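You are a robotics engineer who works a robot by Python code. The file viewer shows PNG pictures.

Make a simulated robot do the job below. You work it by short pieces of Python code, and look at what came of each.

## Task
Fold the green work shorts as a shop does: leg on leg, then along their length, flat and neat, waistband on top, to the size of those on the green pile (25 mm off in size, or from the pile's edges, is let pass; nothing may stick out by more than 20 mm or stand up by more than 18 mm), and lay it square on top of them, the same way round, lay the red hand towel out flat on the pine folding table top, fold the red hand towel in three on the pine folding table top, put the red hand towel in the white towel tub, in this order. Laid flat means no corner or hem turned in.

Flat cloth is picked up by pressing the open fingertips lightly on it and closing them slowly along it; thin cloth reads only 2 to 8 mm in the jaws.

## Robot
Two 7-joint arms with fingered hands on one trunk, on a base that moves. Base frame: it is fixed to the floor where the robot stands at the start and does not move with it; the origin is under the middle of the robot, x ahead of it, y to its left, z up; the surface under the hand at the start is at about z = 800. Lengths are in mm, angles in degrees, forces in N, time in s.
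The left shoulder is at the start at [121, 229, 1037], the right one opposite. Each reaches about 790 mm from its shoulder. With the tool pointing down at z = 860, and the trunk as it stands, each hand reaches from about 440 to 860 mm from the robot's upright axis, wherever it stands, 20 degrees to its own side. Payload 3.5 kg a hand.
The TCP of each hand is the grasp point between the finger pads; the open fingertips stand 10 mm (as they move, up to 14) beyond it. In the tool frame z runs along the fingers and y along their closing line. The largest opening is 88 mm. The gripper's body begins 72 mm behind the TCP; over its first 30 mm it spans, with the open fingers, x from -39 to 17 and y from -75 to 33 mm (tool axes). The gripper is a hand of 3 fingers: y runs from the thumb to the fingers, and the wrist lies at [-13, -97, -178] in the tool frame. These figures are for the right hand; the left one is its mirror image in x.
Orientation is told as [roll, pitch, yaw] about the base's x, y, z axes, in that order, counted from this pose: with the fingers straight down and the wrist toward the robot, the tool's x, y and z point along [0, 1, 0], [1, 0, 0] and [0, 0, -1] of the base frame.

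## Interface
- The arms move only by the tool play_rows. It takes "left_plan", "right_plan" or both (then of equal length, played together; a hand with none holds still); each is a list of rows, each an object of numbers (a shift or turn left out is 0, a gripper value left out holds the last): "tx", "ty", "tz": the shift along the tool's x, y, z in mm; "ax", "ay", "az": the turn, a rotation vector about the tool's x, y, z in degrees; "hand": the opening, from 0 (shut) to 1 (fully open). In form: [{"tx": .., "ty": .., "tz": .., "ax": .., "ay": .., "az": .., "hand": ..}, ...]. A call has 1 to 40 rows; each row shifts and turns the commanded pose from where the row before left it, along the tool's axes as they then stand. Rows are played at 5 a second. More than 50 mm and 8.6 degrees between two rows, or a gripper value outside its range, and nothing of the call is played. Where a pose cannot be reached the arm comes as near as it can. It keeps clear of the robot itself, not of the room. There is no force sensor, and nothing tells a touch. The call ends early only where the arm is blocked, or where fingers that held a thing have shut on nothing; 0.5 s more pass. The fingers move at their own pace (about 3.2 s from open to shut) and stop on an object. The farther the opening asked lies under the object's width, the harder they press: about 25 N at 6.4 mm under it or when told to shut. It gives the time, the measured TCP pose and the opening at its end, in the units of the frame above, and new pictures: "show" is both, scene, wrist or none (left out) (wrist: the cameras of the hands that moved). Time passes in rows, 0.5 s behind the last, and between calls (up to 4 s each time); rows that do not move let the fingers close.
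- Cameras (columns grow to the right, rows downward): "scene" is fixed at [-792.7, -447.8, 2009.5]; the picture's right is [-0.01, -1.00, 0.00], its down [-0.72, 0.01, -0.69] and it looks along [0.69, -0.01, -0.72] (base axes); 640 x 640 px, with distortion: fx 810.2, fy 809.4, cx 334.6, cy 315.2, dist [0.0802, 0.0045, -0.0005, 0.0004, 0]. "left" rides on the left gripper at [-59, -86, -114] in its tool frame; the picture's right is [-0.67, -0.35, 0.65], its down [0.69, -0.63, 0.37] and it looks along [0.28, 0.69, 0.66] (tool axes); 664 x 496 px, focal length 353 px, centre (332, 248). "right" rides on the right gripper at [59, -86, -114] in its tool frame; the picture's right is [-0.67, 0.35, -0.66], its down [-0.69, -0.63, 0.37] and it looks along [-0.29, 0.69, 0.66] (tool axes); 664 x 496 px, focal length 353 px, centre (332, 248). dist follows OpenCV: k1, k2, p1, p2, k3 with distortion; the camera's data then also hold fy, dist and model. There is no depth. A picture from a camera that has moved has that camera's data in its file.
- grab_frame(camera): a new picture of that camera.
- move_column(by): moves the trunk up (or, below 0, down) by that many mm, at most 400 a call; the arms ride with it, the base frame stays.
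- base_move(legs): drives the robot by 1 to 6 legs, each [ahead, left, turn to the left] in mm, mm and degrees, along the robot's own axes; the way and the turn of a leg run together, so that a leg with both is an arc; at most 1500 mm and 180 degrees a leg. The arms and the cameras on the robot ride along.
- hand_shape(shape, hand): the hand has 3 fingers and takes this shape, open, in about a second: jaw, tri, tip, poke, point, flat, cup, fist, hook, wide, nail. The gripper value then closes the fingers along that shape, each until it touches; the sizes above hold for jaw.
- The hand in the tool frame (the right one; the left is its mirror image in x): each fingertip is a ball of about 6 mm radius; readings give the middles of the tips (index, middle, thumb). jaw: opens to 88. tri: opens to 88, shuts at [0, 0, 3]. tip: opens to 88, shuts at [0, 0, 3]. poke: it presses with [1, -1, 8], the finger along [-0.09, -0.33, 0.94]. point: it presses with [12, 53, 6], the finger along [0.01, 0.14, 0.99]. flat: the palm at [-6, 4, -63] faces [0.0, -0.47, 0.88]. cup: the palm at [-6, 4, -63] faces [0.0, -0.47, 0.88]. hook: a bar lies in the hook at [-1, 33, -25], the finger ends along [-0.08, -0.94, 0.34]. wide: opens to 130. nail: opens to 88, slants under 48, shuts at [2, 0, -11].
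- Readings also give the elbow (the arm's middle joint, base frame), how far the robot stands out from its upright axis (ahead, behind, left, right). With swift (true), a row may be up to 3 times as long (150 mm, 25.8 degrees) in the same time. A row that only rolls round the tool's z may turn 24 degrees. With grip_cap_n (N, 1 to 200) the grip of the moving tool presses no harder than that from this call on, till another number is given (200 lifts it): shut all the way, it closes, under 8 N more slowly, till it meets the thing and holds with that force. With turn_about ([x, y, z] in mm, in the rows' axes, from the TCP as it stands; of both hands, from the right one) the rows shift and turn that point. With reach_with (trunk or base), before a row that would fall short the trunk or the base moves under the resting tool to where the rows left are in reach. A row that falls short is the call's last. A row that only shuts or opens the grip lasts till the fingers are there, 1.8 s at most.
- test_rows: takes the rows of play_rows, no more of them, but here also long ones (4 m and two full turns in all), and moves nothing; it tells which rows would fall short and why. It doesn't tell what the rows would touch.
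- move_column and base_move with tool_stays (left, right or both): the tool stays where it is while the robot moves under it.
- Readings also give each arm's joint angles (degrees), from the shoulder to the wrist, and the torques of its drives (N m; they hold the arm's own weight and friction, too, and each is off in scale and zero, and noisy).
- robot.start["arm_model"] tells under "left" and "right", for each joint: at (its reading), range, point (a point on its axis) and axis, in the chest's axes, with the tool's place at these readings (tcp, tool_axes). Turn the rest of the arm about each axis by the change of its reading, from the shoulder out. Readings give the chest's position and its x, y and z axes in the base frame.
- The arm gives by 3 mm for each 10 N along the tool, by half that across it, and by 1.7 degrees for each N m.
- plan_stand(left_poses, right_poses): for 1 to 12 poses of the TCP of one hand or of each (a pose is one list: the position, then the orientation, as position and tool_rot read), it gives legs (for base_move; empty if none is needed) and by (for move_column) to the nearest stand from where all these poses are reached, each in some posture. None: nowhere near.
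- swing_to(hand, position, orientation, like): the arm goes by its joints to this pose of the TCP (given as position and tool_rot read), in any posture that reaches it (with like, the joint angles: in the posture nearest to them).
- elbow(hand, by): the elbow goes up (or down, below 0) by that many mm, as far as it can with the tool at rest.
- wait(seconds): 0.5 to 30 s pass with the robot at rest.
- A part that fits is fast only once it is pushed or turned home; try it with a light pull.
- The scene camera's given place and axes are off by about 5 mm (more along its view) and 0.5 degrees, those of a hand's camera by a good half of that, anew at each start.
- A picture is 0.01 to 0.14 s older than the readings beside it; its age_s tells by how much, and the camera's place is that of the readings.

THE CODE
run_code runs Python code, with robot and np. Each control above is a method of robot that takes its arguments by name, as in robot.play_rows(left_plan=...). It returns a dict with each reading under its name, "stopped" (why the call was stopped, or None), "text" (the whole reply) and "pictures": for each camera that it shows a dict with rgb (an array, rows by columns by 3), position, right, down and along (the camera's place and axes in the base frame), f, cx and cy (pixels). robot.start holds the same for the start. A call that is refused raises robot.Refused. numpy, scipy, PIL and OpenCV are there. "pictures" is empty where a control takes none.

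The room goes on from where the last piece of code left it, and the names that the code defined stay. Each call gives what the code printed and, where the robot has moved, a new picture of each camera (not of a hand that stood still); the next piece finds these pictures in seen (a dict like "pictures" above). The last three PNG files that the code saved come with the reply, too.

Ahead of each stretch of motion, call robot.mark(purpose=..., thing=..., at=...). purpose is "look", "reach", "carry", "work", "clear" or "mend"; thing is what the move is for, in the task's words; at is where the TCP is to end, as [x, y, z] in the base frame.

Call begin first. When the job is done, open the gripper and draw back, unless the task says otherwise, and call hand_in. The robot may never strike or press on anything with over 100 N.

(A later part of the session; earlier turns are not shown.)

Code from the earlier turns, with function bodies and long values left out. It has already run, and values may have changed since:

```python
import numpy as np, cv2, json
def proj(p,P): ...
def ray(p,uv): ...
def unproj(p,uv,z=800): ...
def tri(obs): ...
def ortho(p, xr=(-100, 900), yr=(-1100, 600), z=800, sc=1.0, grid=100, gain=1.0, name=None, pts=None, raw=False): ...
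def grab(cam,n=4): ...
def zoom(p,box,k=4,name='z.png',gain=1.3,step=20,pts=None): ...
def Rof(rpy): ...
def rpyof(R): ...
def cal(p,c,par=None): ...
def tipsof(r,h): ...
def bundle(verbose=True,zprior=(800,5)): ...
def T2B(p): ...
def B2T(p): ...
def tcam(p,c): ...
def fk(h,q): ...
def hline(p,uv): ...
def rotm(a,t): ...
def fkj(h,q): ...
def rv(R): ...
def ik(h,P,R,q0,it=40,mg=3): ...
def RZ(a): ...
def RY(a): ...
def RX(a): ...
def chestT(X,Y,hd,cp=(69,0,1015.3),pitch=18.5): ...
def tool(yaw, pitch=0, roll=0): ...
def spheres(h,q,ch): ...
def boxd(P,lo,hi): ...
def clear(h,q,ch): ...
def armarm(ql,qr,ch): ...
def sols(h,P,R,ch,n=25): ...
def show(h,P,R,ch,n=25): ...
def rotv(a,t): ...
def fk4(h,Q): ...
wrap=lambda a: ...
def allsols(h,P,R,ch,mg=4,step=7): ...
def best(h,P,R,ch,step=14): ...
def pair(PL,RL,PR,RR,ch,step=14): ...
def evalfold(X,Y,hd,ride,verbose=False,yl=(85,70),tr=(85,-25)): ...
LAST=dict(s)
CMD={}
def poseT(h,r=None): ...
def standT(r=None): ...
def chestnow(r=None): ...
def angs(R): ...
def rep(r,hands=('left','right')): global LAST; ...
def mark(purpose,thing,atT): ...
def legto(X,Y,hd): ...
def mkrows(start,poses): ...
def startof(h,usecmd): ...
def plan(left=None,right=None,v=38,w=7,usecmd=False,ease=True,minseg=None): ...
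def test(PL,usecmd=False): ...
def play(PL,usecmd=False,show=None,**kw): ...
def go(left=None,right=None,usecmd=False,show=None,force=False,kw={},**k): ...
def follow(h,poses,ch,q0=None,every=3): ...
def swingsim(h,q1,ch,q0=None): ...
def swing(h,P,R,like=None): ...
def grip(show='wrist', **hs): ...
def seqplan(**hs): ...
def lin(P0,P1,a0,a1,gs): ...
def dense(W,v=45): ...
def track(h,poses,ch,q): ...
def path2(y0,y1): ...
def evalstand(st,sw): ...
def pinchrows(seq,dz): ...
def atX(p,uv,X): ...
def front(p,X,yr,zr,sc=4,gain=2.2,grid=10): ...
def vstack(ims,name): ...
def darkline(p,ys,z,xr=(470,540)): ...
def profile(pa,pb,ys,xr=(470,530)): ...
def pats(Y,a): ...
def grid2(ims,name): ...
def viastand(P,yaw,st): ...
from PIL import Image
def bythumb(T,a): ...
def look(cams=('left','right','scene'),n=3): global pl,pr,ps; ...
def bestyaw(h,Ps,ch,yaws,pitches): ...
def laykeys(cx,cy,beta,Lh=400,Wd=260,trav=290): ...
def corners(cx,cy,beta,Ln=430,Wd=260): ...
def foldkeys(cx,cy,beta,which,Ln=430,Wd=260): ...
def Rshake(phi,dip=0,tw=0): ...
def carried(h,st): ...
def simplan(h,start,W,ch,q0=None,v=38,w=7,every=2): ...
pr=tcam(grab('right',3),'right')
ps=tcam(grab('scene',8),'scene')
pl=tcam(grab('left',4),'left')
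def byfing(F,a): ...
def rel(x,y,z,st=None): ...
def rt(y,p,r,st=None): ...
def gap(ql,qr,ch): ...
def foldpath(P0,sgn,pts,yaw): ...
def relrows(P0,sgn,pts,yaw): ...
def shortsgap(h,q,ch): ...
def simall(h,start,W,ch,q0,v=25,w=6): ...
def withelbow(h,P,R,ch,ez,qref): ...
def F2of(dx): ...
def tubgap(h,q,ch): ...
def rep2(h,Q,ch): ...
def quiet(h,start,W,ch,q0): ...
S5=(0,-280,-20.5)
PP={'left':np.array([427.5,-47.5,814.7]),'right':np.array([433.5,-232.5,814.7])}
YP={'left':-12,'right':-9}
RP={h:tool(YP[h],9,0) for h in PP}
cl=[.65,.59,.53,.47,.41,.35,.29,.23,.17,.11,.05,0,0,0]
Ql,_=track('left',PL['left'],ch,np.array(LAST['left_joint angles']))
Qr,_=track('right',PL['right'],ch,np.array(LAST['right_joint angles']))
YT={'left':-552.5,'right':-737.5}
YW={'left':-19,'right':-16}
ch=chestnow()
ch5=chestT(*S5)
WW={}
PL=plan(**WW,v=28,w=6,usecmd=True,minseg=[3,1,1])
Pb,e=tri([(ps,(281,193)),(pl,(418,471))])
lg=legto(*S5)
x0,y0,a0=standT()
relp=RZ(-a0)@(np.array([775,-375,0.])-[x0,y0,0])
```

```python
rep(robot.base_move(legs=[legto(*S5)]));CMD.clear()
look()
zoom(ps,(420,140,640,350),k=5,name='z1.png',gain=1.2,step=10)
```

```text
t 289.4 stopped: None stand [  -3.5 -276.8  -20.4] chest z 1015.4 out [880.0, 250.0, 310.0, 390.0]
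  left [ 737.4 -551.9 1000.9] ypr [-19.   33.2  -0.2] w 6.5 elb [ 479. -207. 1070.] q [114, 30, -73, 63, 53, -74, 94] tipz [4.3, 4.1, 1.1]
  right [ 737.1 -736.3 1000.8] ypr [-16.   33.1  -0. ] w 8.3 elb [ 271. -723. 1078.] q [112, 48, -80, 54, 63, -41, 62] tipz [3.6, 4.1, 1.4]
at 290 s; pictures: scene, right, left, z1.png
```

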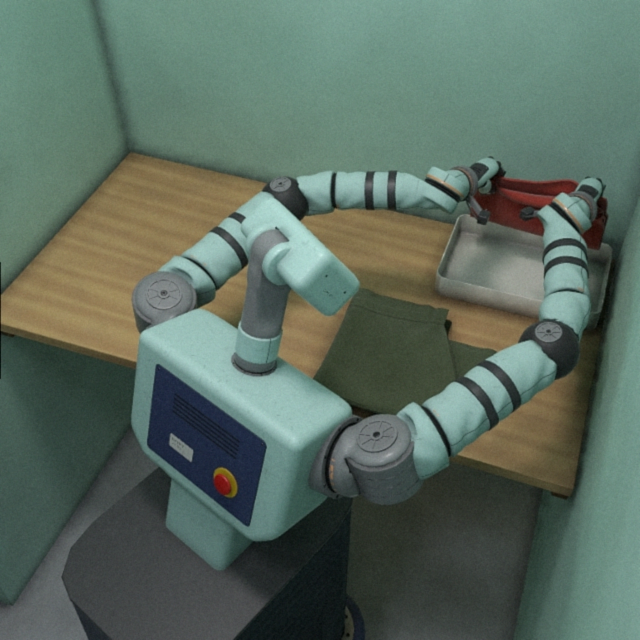

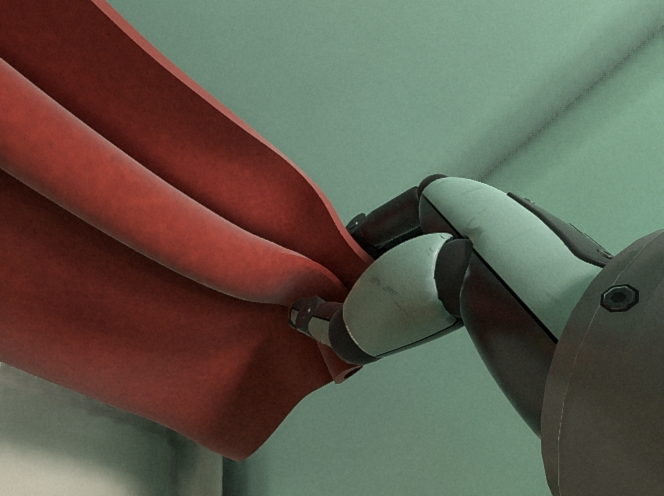

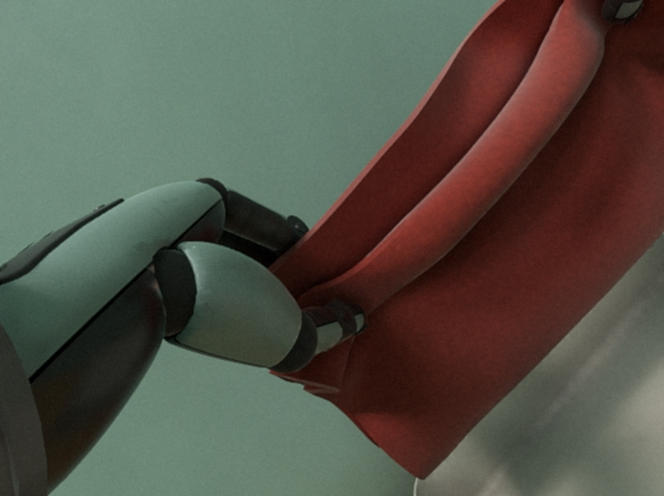

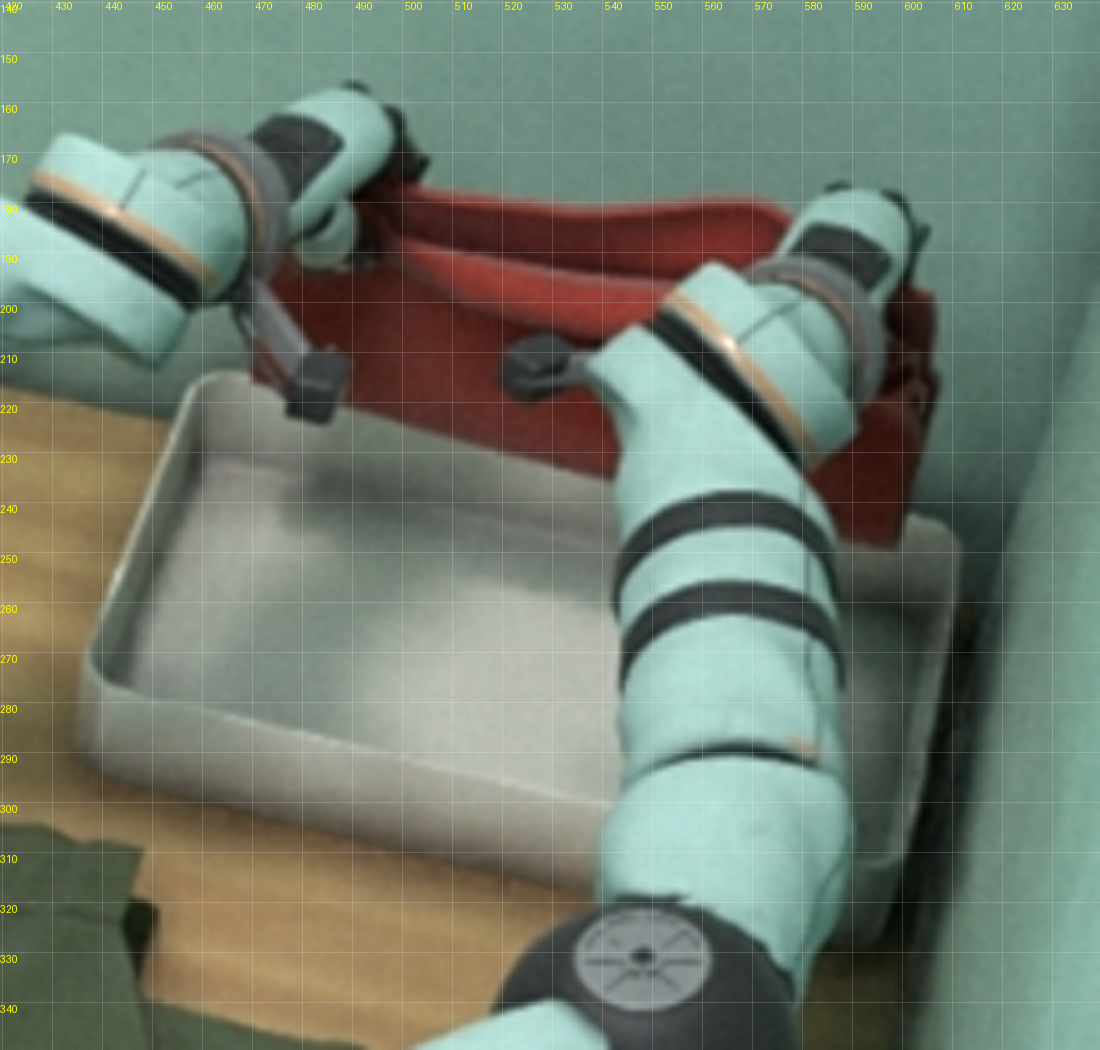

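```python
print('scene',unproj(ps,(470,216),902).round(1),unproj(ps,(598.5,249),902).round(1))
print('hands',unproj(pl,(422,478),902).round(1),unproj(pr,(240,461),902).round(1))
print(tri([(ps,(470,216)),(pl,(422,478))]),tri([(ps,(598.5,249)),(pr,(240,461))]))
print('rim via hand cams',unproj(pl,(414,486),857).round(),unproj(pr,(221,470),857).round(),unproj(pr,(221,494),857).round())
for h in('left','right'):
    P,R=poseT(h);cam=P+R@np.array([-59 if h=='left' else 59,-86,-114]);print(h,proj(ps,cam).round(1))
```

```text
scene [ 753.6 -514.2  902. ] [ 735.8 -779.2  902. ]
hands [ 758.  -512.6  902. ] [ 734.1 -783.3  902. ]
(array([ 754.68506436, -513.79900927,  903.02220483]), [array([-0. , -0.7]), array([2.8, 1.9])]) (array([ 730.46405049, -778.92845456,  906.56801576]), [array([ 0., -0.]), array([-0.1,  0.1])])
rim via hand cams [ 809. -488.  857.] [ 759. -809.  857.] [ 744. -809.  857.]
left [485.7 213.5]
right [532.4 211.4]
at 290 s; pictures: none, as the robot has not moved
```

```python
ch=chestnow();YT={'left':-550,'right':-734.5};YW={'left':-15,'right':-13};DX={'left':-3,'right':4}
WT={h:[((766+DX[h],YT[h],945),tool(YW[h],34,0)),((772+DX[h],YT[h],908),tool(YW[h],33,0)),((742+DX[h],YT[h],886),tool(YW[h],27,0)),((702+DX[h]/2,YT[h],850),tool(YW[h],16,0)),((679,YT[h],826),tool(YW[h],9,0))] for h in YT}
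for h in WT:
    Q=simall(h,poseT(h),WT[h]+[((668,YT[h],930),tool(YW[h],-3,0))],ch,LAST[h+'_joint angles']);rep2(h,Q,ch)
PL=plan(**WT,v=20,w=5)
Ql,_=track('left',PL['left'],ch,np.array(LAST['left_joint angles']));Qr,_=track('right',PL['right'],ch,np.array(LAST['right_joint angles']))
print(min(gap(a,b,ch) for a,b in zip(Ql,Qr)))
wr=min(clear('right',q,ch)[0] for q in Qr);print(wr)
assert wr>25
mark('carry','red hand towel',WT['right'][-1][0])
if test(PL): play(PL)
look()
zoom(ps,(420,170,640,350),k=5,name='z1.png',gain=1.3,step=10)
```

```text
left E 0 q [115.  18. -63.  41.  88. -96.  82.] elb [ 455. -265. 1060.] min wall/table/body [84. 66. 72.] shorts 62
    tub 26
right E 0 q [113.  40. -78.  34. 111. -75.  34.] elb [ 298. -690. 1074.] min wall/table/body [ 45.  66. 106.] shorts 76
    tub 22
34.516760527146346
44.11744560726015
test: ['every row is in reach']
t 293.5 stopped: None stand [  -3.6 -276.7  -20.4] chest z 1014.7 out [840.0, 250.0, 300.0, 410.0]
  left [ 679.2 -550.   826. ] ypr [-14.7   9.2   0. ] w 6.5 elb [ 473. -229.  998.] q [103, 22, -72, 60, 66, -84, 96] tipz [2.5, 2.7, 1.3]
  right [ 679.2 -735.4  826.6] ypr [-13.    9.2  -0.1] w 7.2 elb [ 266. -738. 1025.] q [102, 48, -82, 57, 84, -48, 48] tipz [3.3, 2.0, 1.9]
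  >> ["left joints allow a turn about the tool's z of: [80.0, -30.0]", "right joints allow a turn about the tool's z of: [60.0, -40.0]"]
   err left [0.2 0.  0. ]
   err right [ 0.2 -0.9  0.6]
at 294 s; pictures: scene, right, left, z1.png
```

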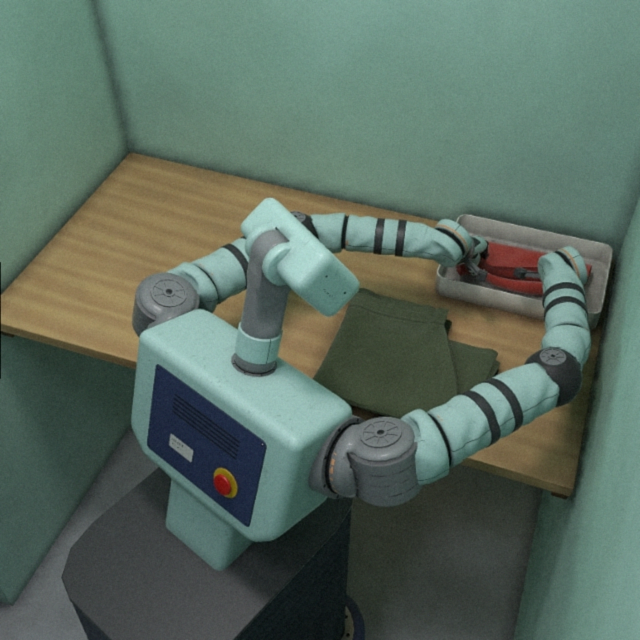

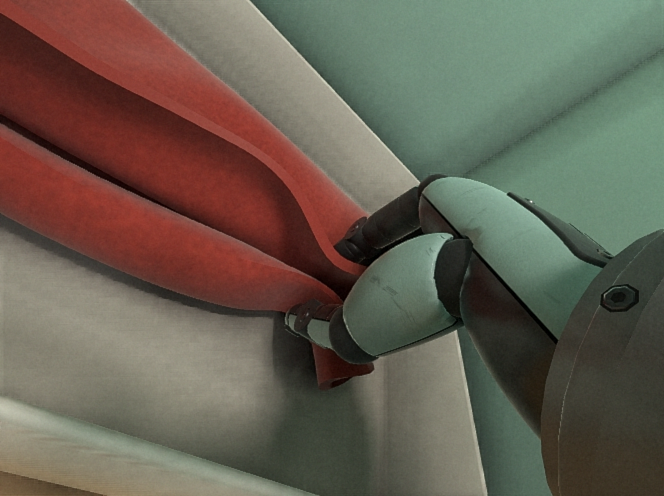

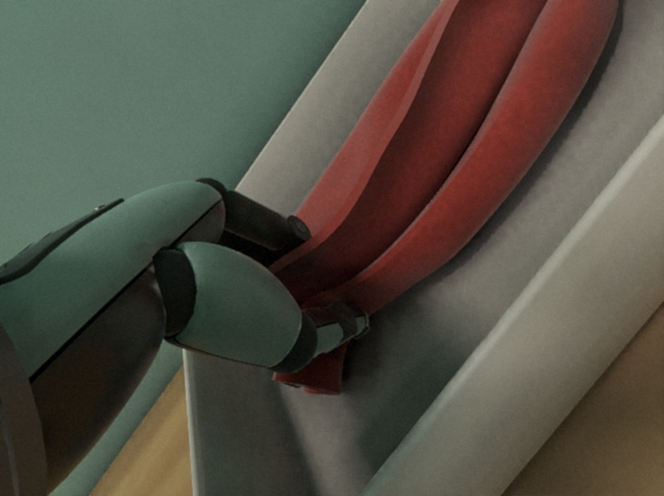

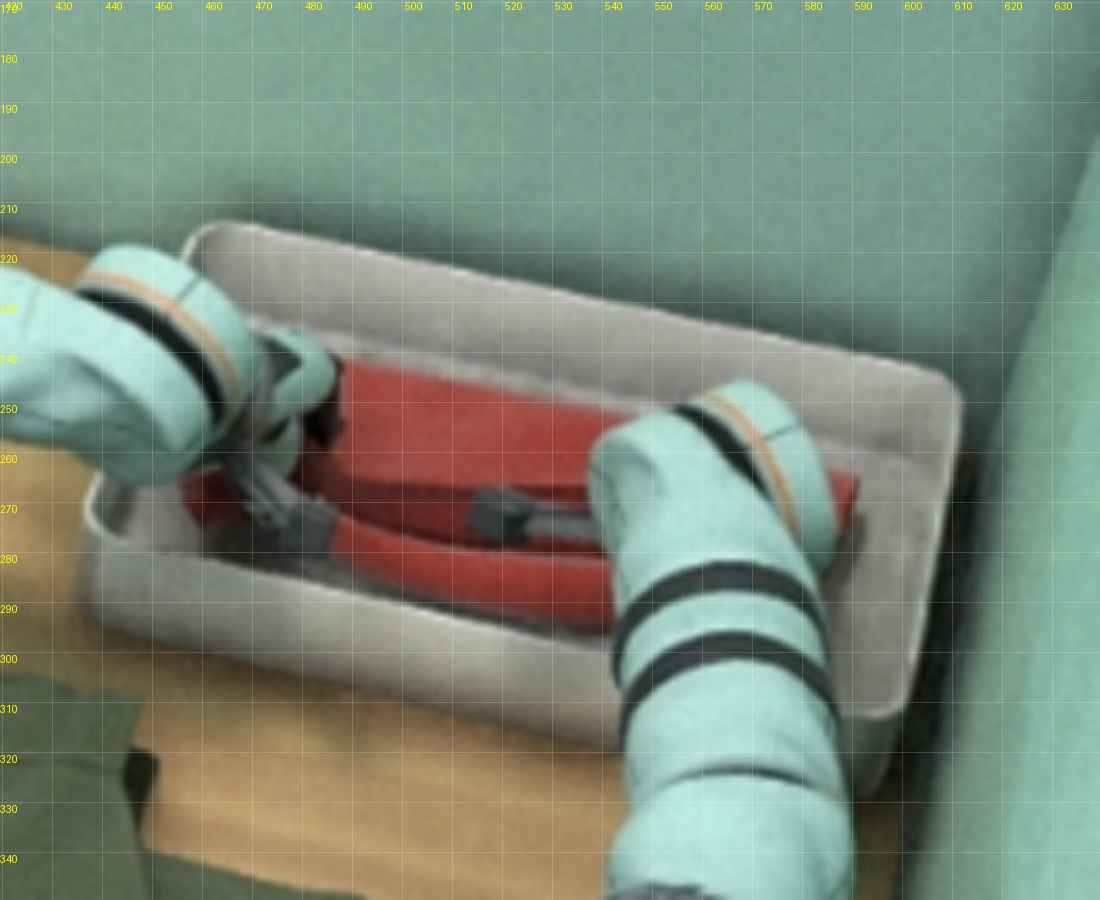

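```python
R3=[(0,826,9,.25),(0,826,8,.55),(0,827,7,.55),(0,828,6,.55),(1,829,5,.55),(2,832,4,.55),(5,842,2,.55),(8,860,0,.55),(10,885,-2,.55),(11,912,-3,.55),(11,932,-3,.55),(11,940,-3,.55)]
PL=seqplan(**{h:[(np.array([679-dx,YT[h],z]),tool(YW[h],p,0),g) for dx,z,p,g in R3] for h in YT})
for h in PL:
    Q,E=track(h,PL[h],ch,np.array(LAST[h+'_joint angles']));print(h,round(E),np.round(np.min([clear(h,q,ch) for q in Q],0)),round(min(tubgap(h,q,ch) for q in Q)))
mark('clear','red hand towel',PL['right'][-1][0])
if test(PL,True): play(PL,True)
look()
zoom(ps,(420,170,640,350),k=5,name='z1.png',gain=1.3,step=10)
a=ortho(pl,(580,830),(-830,-460),z=815,sc=2.3,grid=20,gain=1.7);b=ortho(pr,(580,830),(-830,-460),z=815,sc=2.3,grid=20,gain=1.7)
im=Image.new('RGB',(a.size[0]*2,a.size[1]));im.paste(a,(0,0));im.paste(b,(a.size[0],0));im.save('o.png')
```

```text
left 0 [156.  66.  71.] 25
right 0 [ 44.  66. 113.] 22
test: ['every row is in reach']
t 297.9 stopped: None stand [  -3.6 -276.7  -20.4] chest z 1014.9 out [850.0, 250.0, 300.0, 350.0]
  left [ 667.4 -550.9  939.3] ypr [-14.7  -2.9   0. ] w 47.2 elb [ 453. -263. 1067.] q [116, 18, -63, 42, 89, -98, 83] tipz [4.1, 3.8, 3.1]
  right [ 668.  -735.3  940.2] ypr [-13.   -2.9   0.1] w 46.8 elb [ 293. -692. 1077.] q [113, 41, -74, 35, 108, -78, 35] tipz [3.1, 3.3, 4.0]
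  >> ["left joints allow a turn about the tool's z of: [60.0, -10.0]", "right joints allow a turn about the tool's z of: [40.0, -10.0]"]
   err left [-0.6 -0.9 -0.7]
   err right [-0.  -0.8  0.2]
at 298 s; pictures: scene, right, left, z1.png, o.png
```

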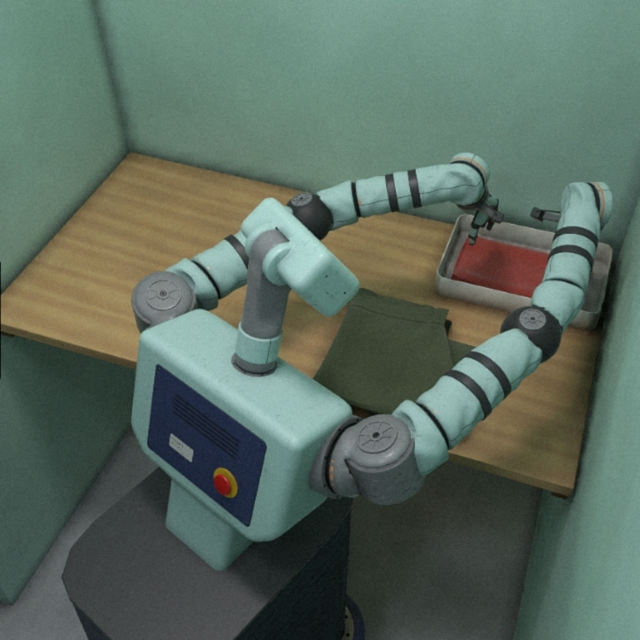

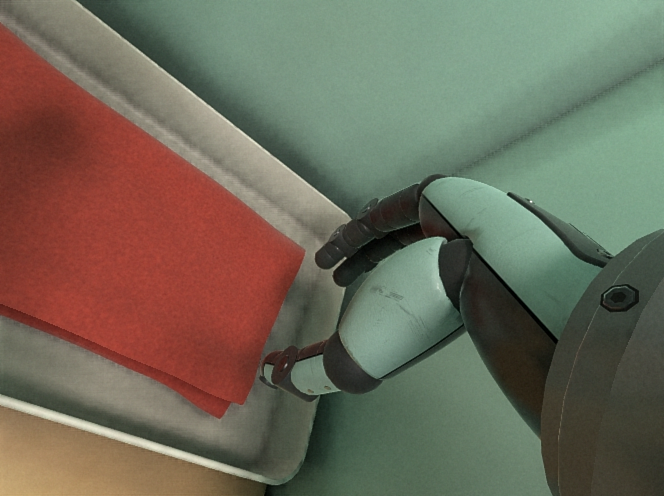

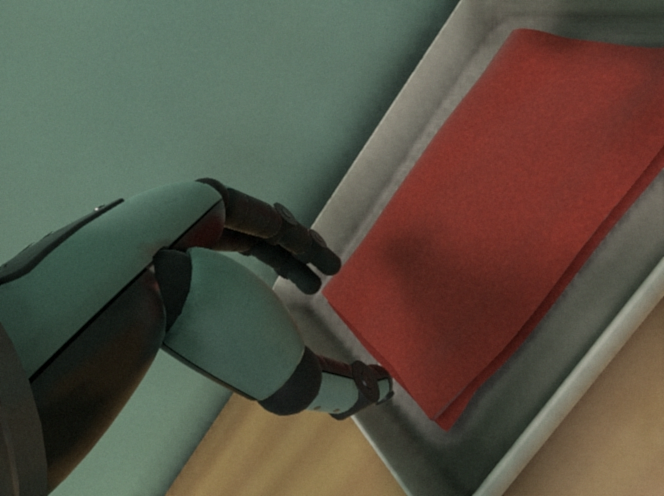

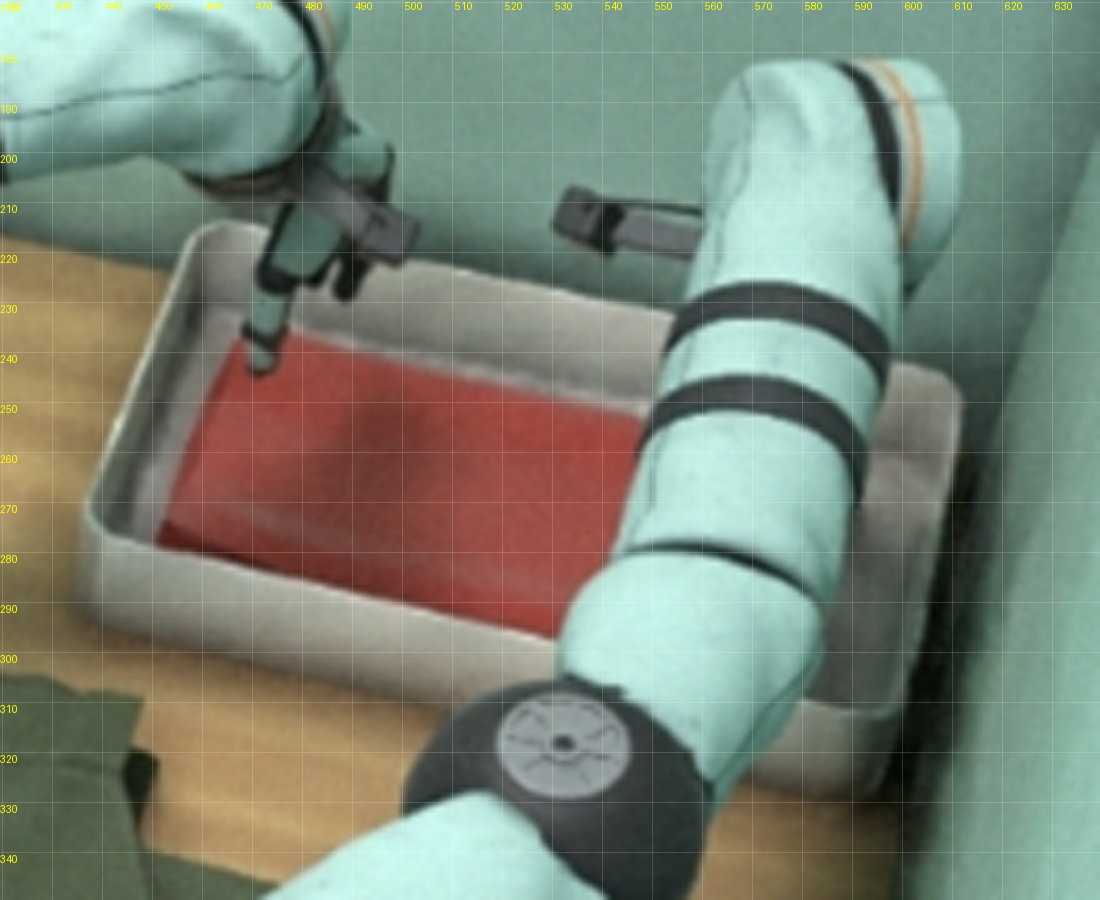

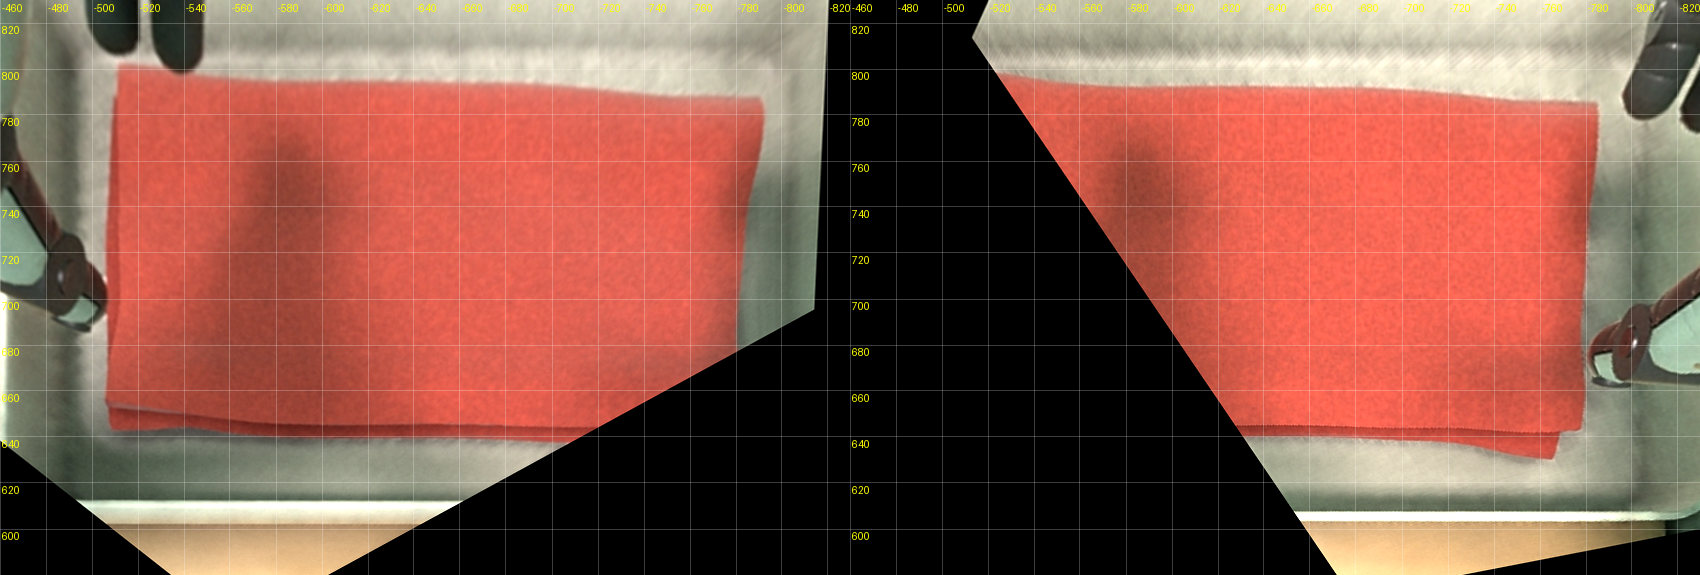

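```python
P=poseT('right')[0]+RZ(standT()[2])@np.array([-230,0,0.])
mark('clear','white towel tub',P)
rep(robot.base_move(legs=[[-230,0,0]]));CMD.clear()
look(n=5)
zoom(ps,(280,190,640,470),k=3.5,name='z1.png',gain=1.4,step=20)
ortho(ps,(200,860),(-850,-280),z=840,sc=1.6,grid=50,gain=1.7,name='o.png')
```

```text
t 300.0 stopped: None stand [-214.5 -195.7  -20.3] chest z 1015.1 out [850.0, 260.0, 300.0, 350.0]
  left [ 452.1 -470.6  940.9] ypr [-14.8  -2.8   0. ] w 47.2 elb [ 237. -183. 1067.] q [116, 18, -63, 42, 89, -98, 83] tipz [4.1, 3.8, 3.1]
  right [ 452.  -655.1  941.6] ypr [-13.   -2.8  -0. ] w 46.8 elb [  77. -612. 1077.] q [113, 41, -74, 35, 108, -78, 35] tipz [3.1, 3.3, 4.0]
at 300 s; pictures: scene, right, left, z1.png, o.png
```

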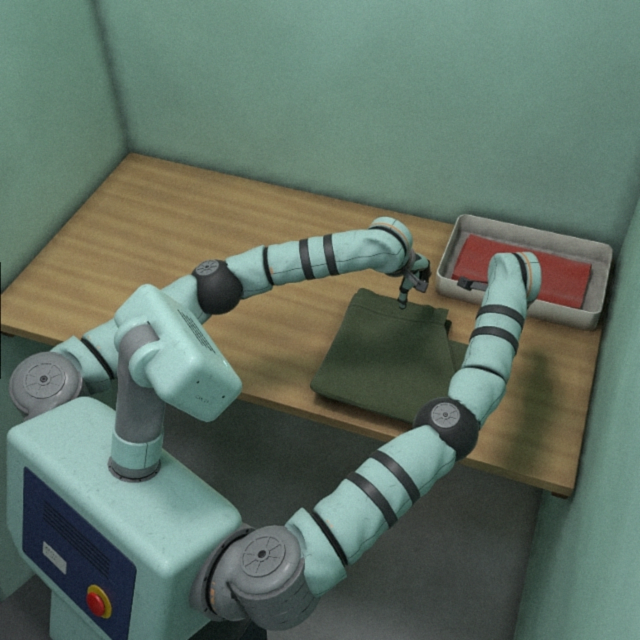

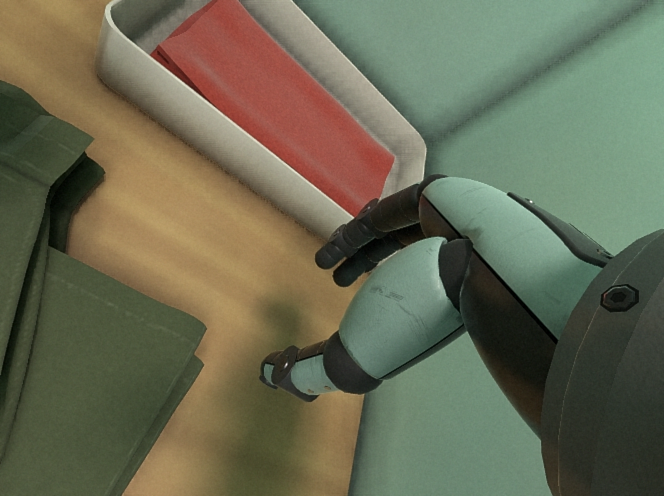

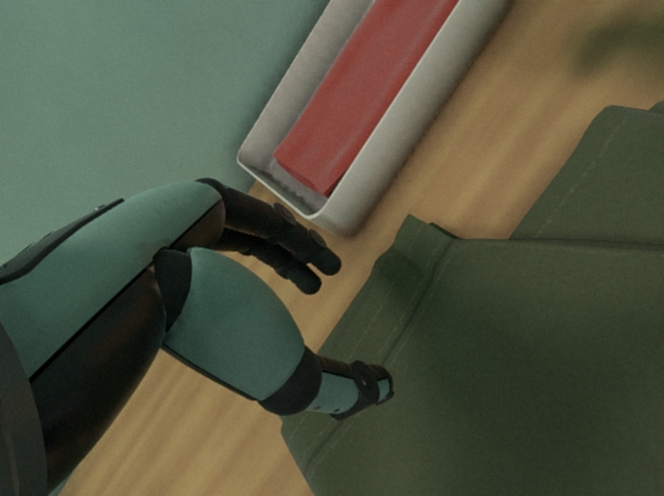

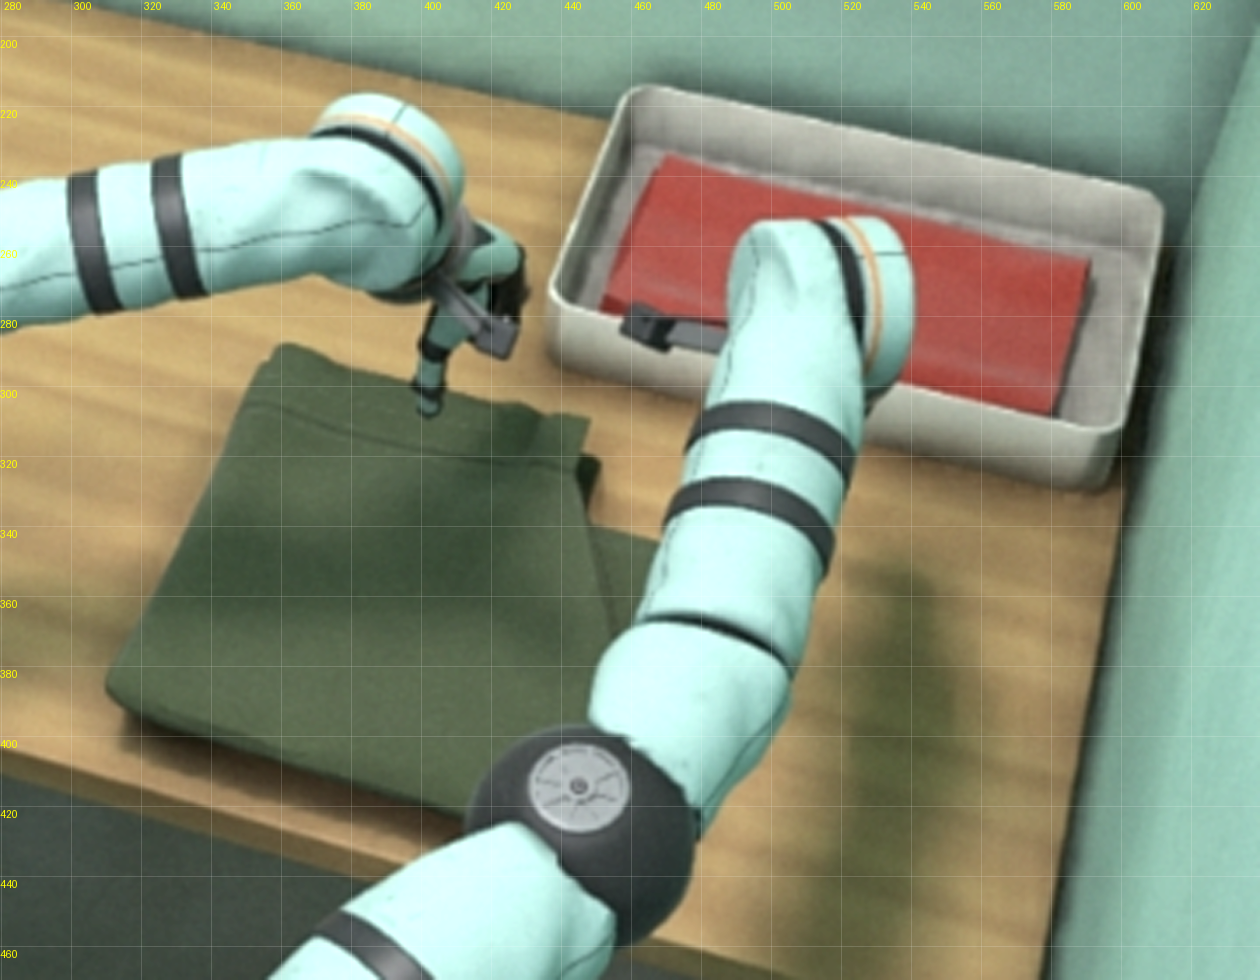

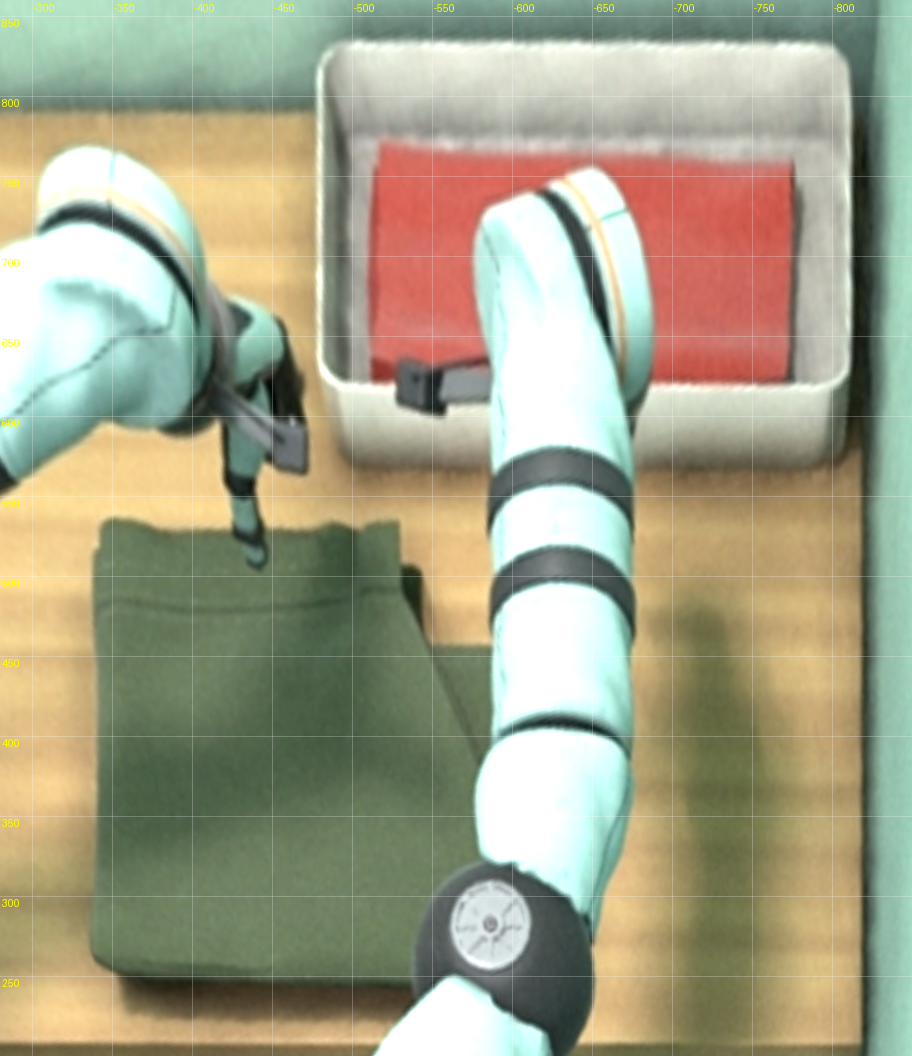

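```python
zoom(pl,(370,190,490,280),k=9,name='z1.png',gain=2.6,step=10)
zoom(pr,(0,70,130,260),k=6,name='z2.png',gain=2.4,step=10)
zoom(ps,(400,290,470,350),k=14,name='z3.png',gain=1.8,step=10)
print(tri([(pl,(409,213)),(pr,(95,139))]))
print(tri([(pl,(409,213)),(pr,(95,139)),(ps,(448.3,309.5))]))
```

```text
(array([ 524.2026513 , -533.04118655,  851.30314189]), [array([0.8, 0.2]), array([ 0.3, -1. ])])
(array([ 524.27305543, -532.33205463,  850.58601449]), [array([0.7, 1.4]), array([-1.1, -1.2]), array([ 0.8, -0.2])])
at 300 s; pictures: z1.png, z2.png, z3.png
```

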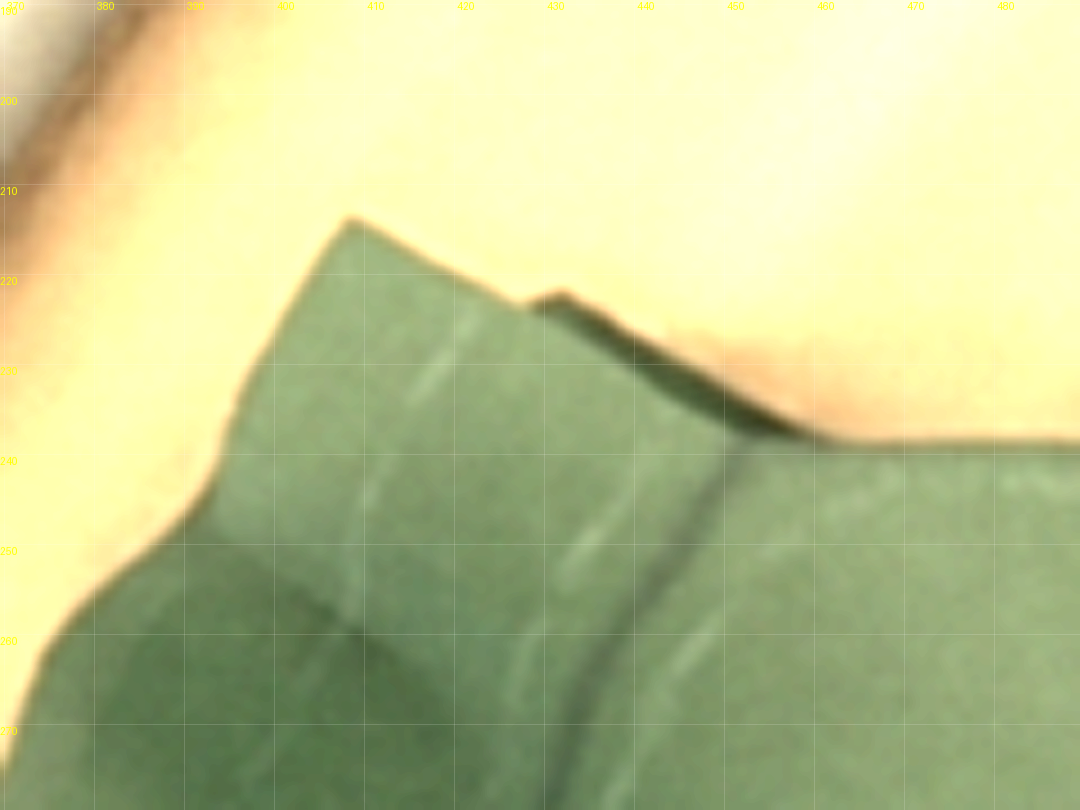

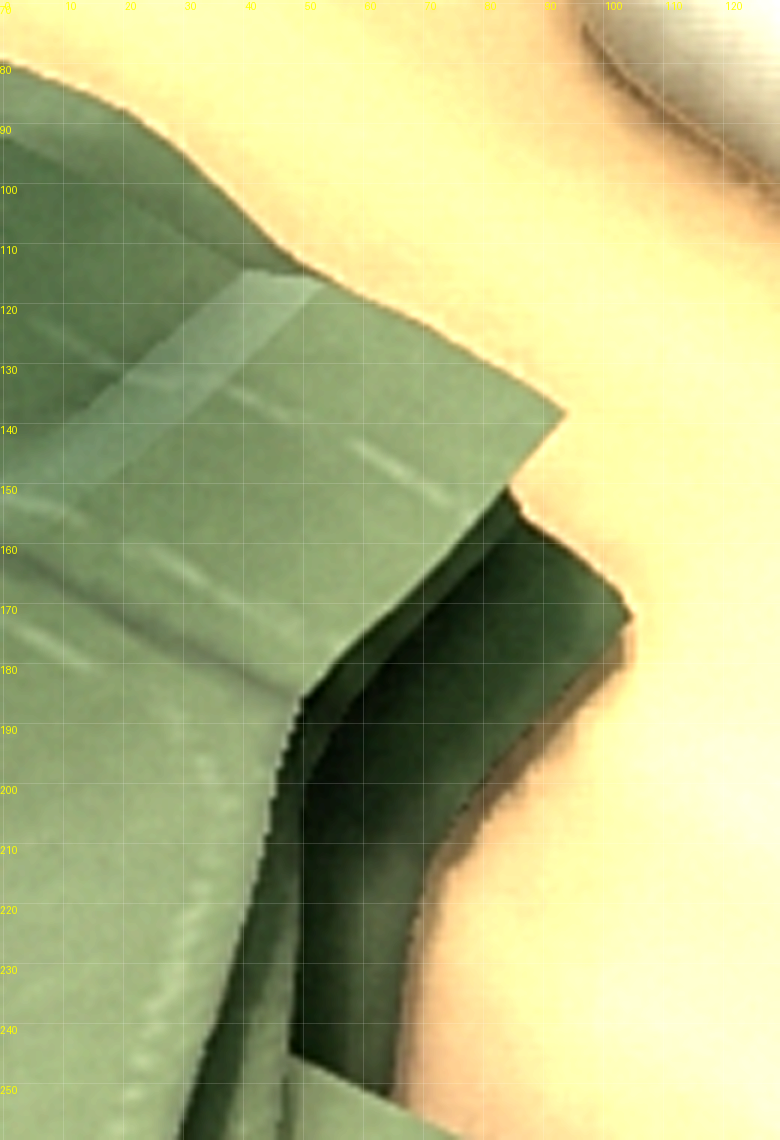

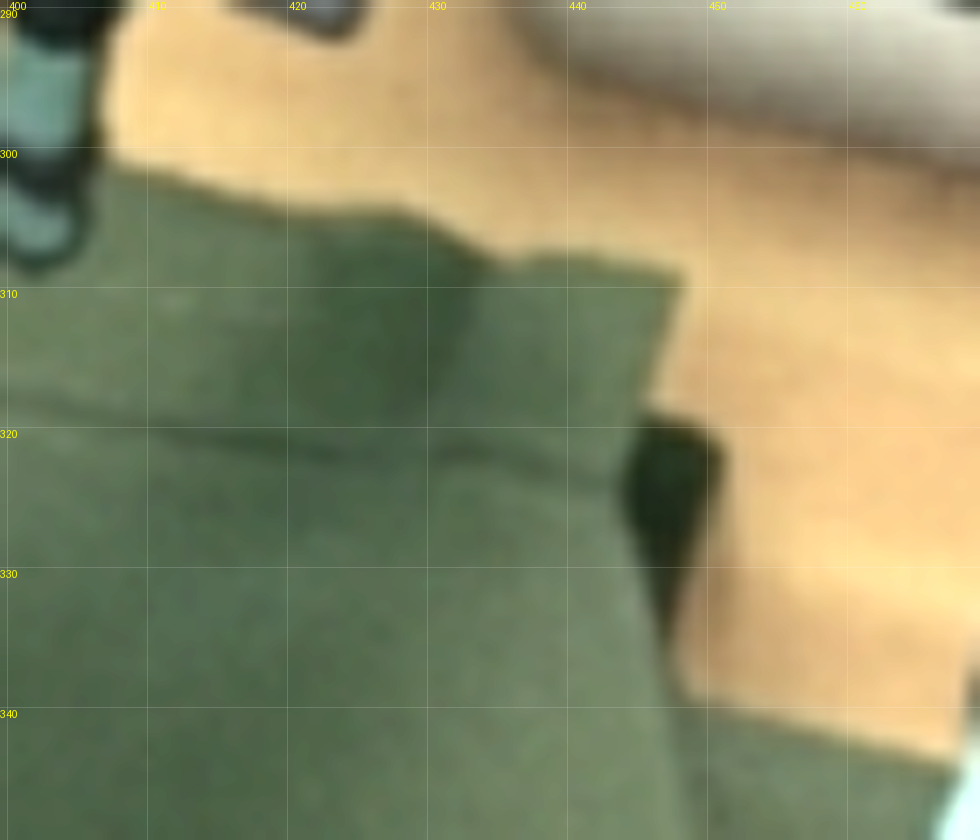

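Request:
hand_in()

```text
Handed in.
```

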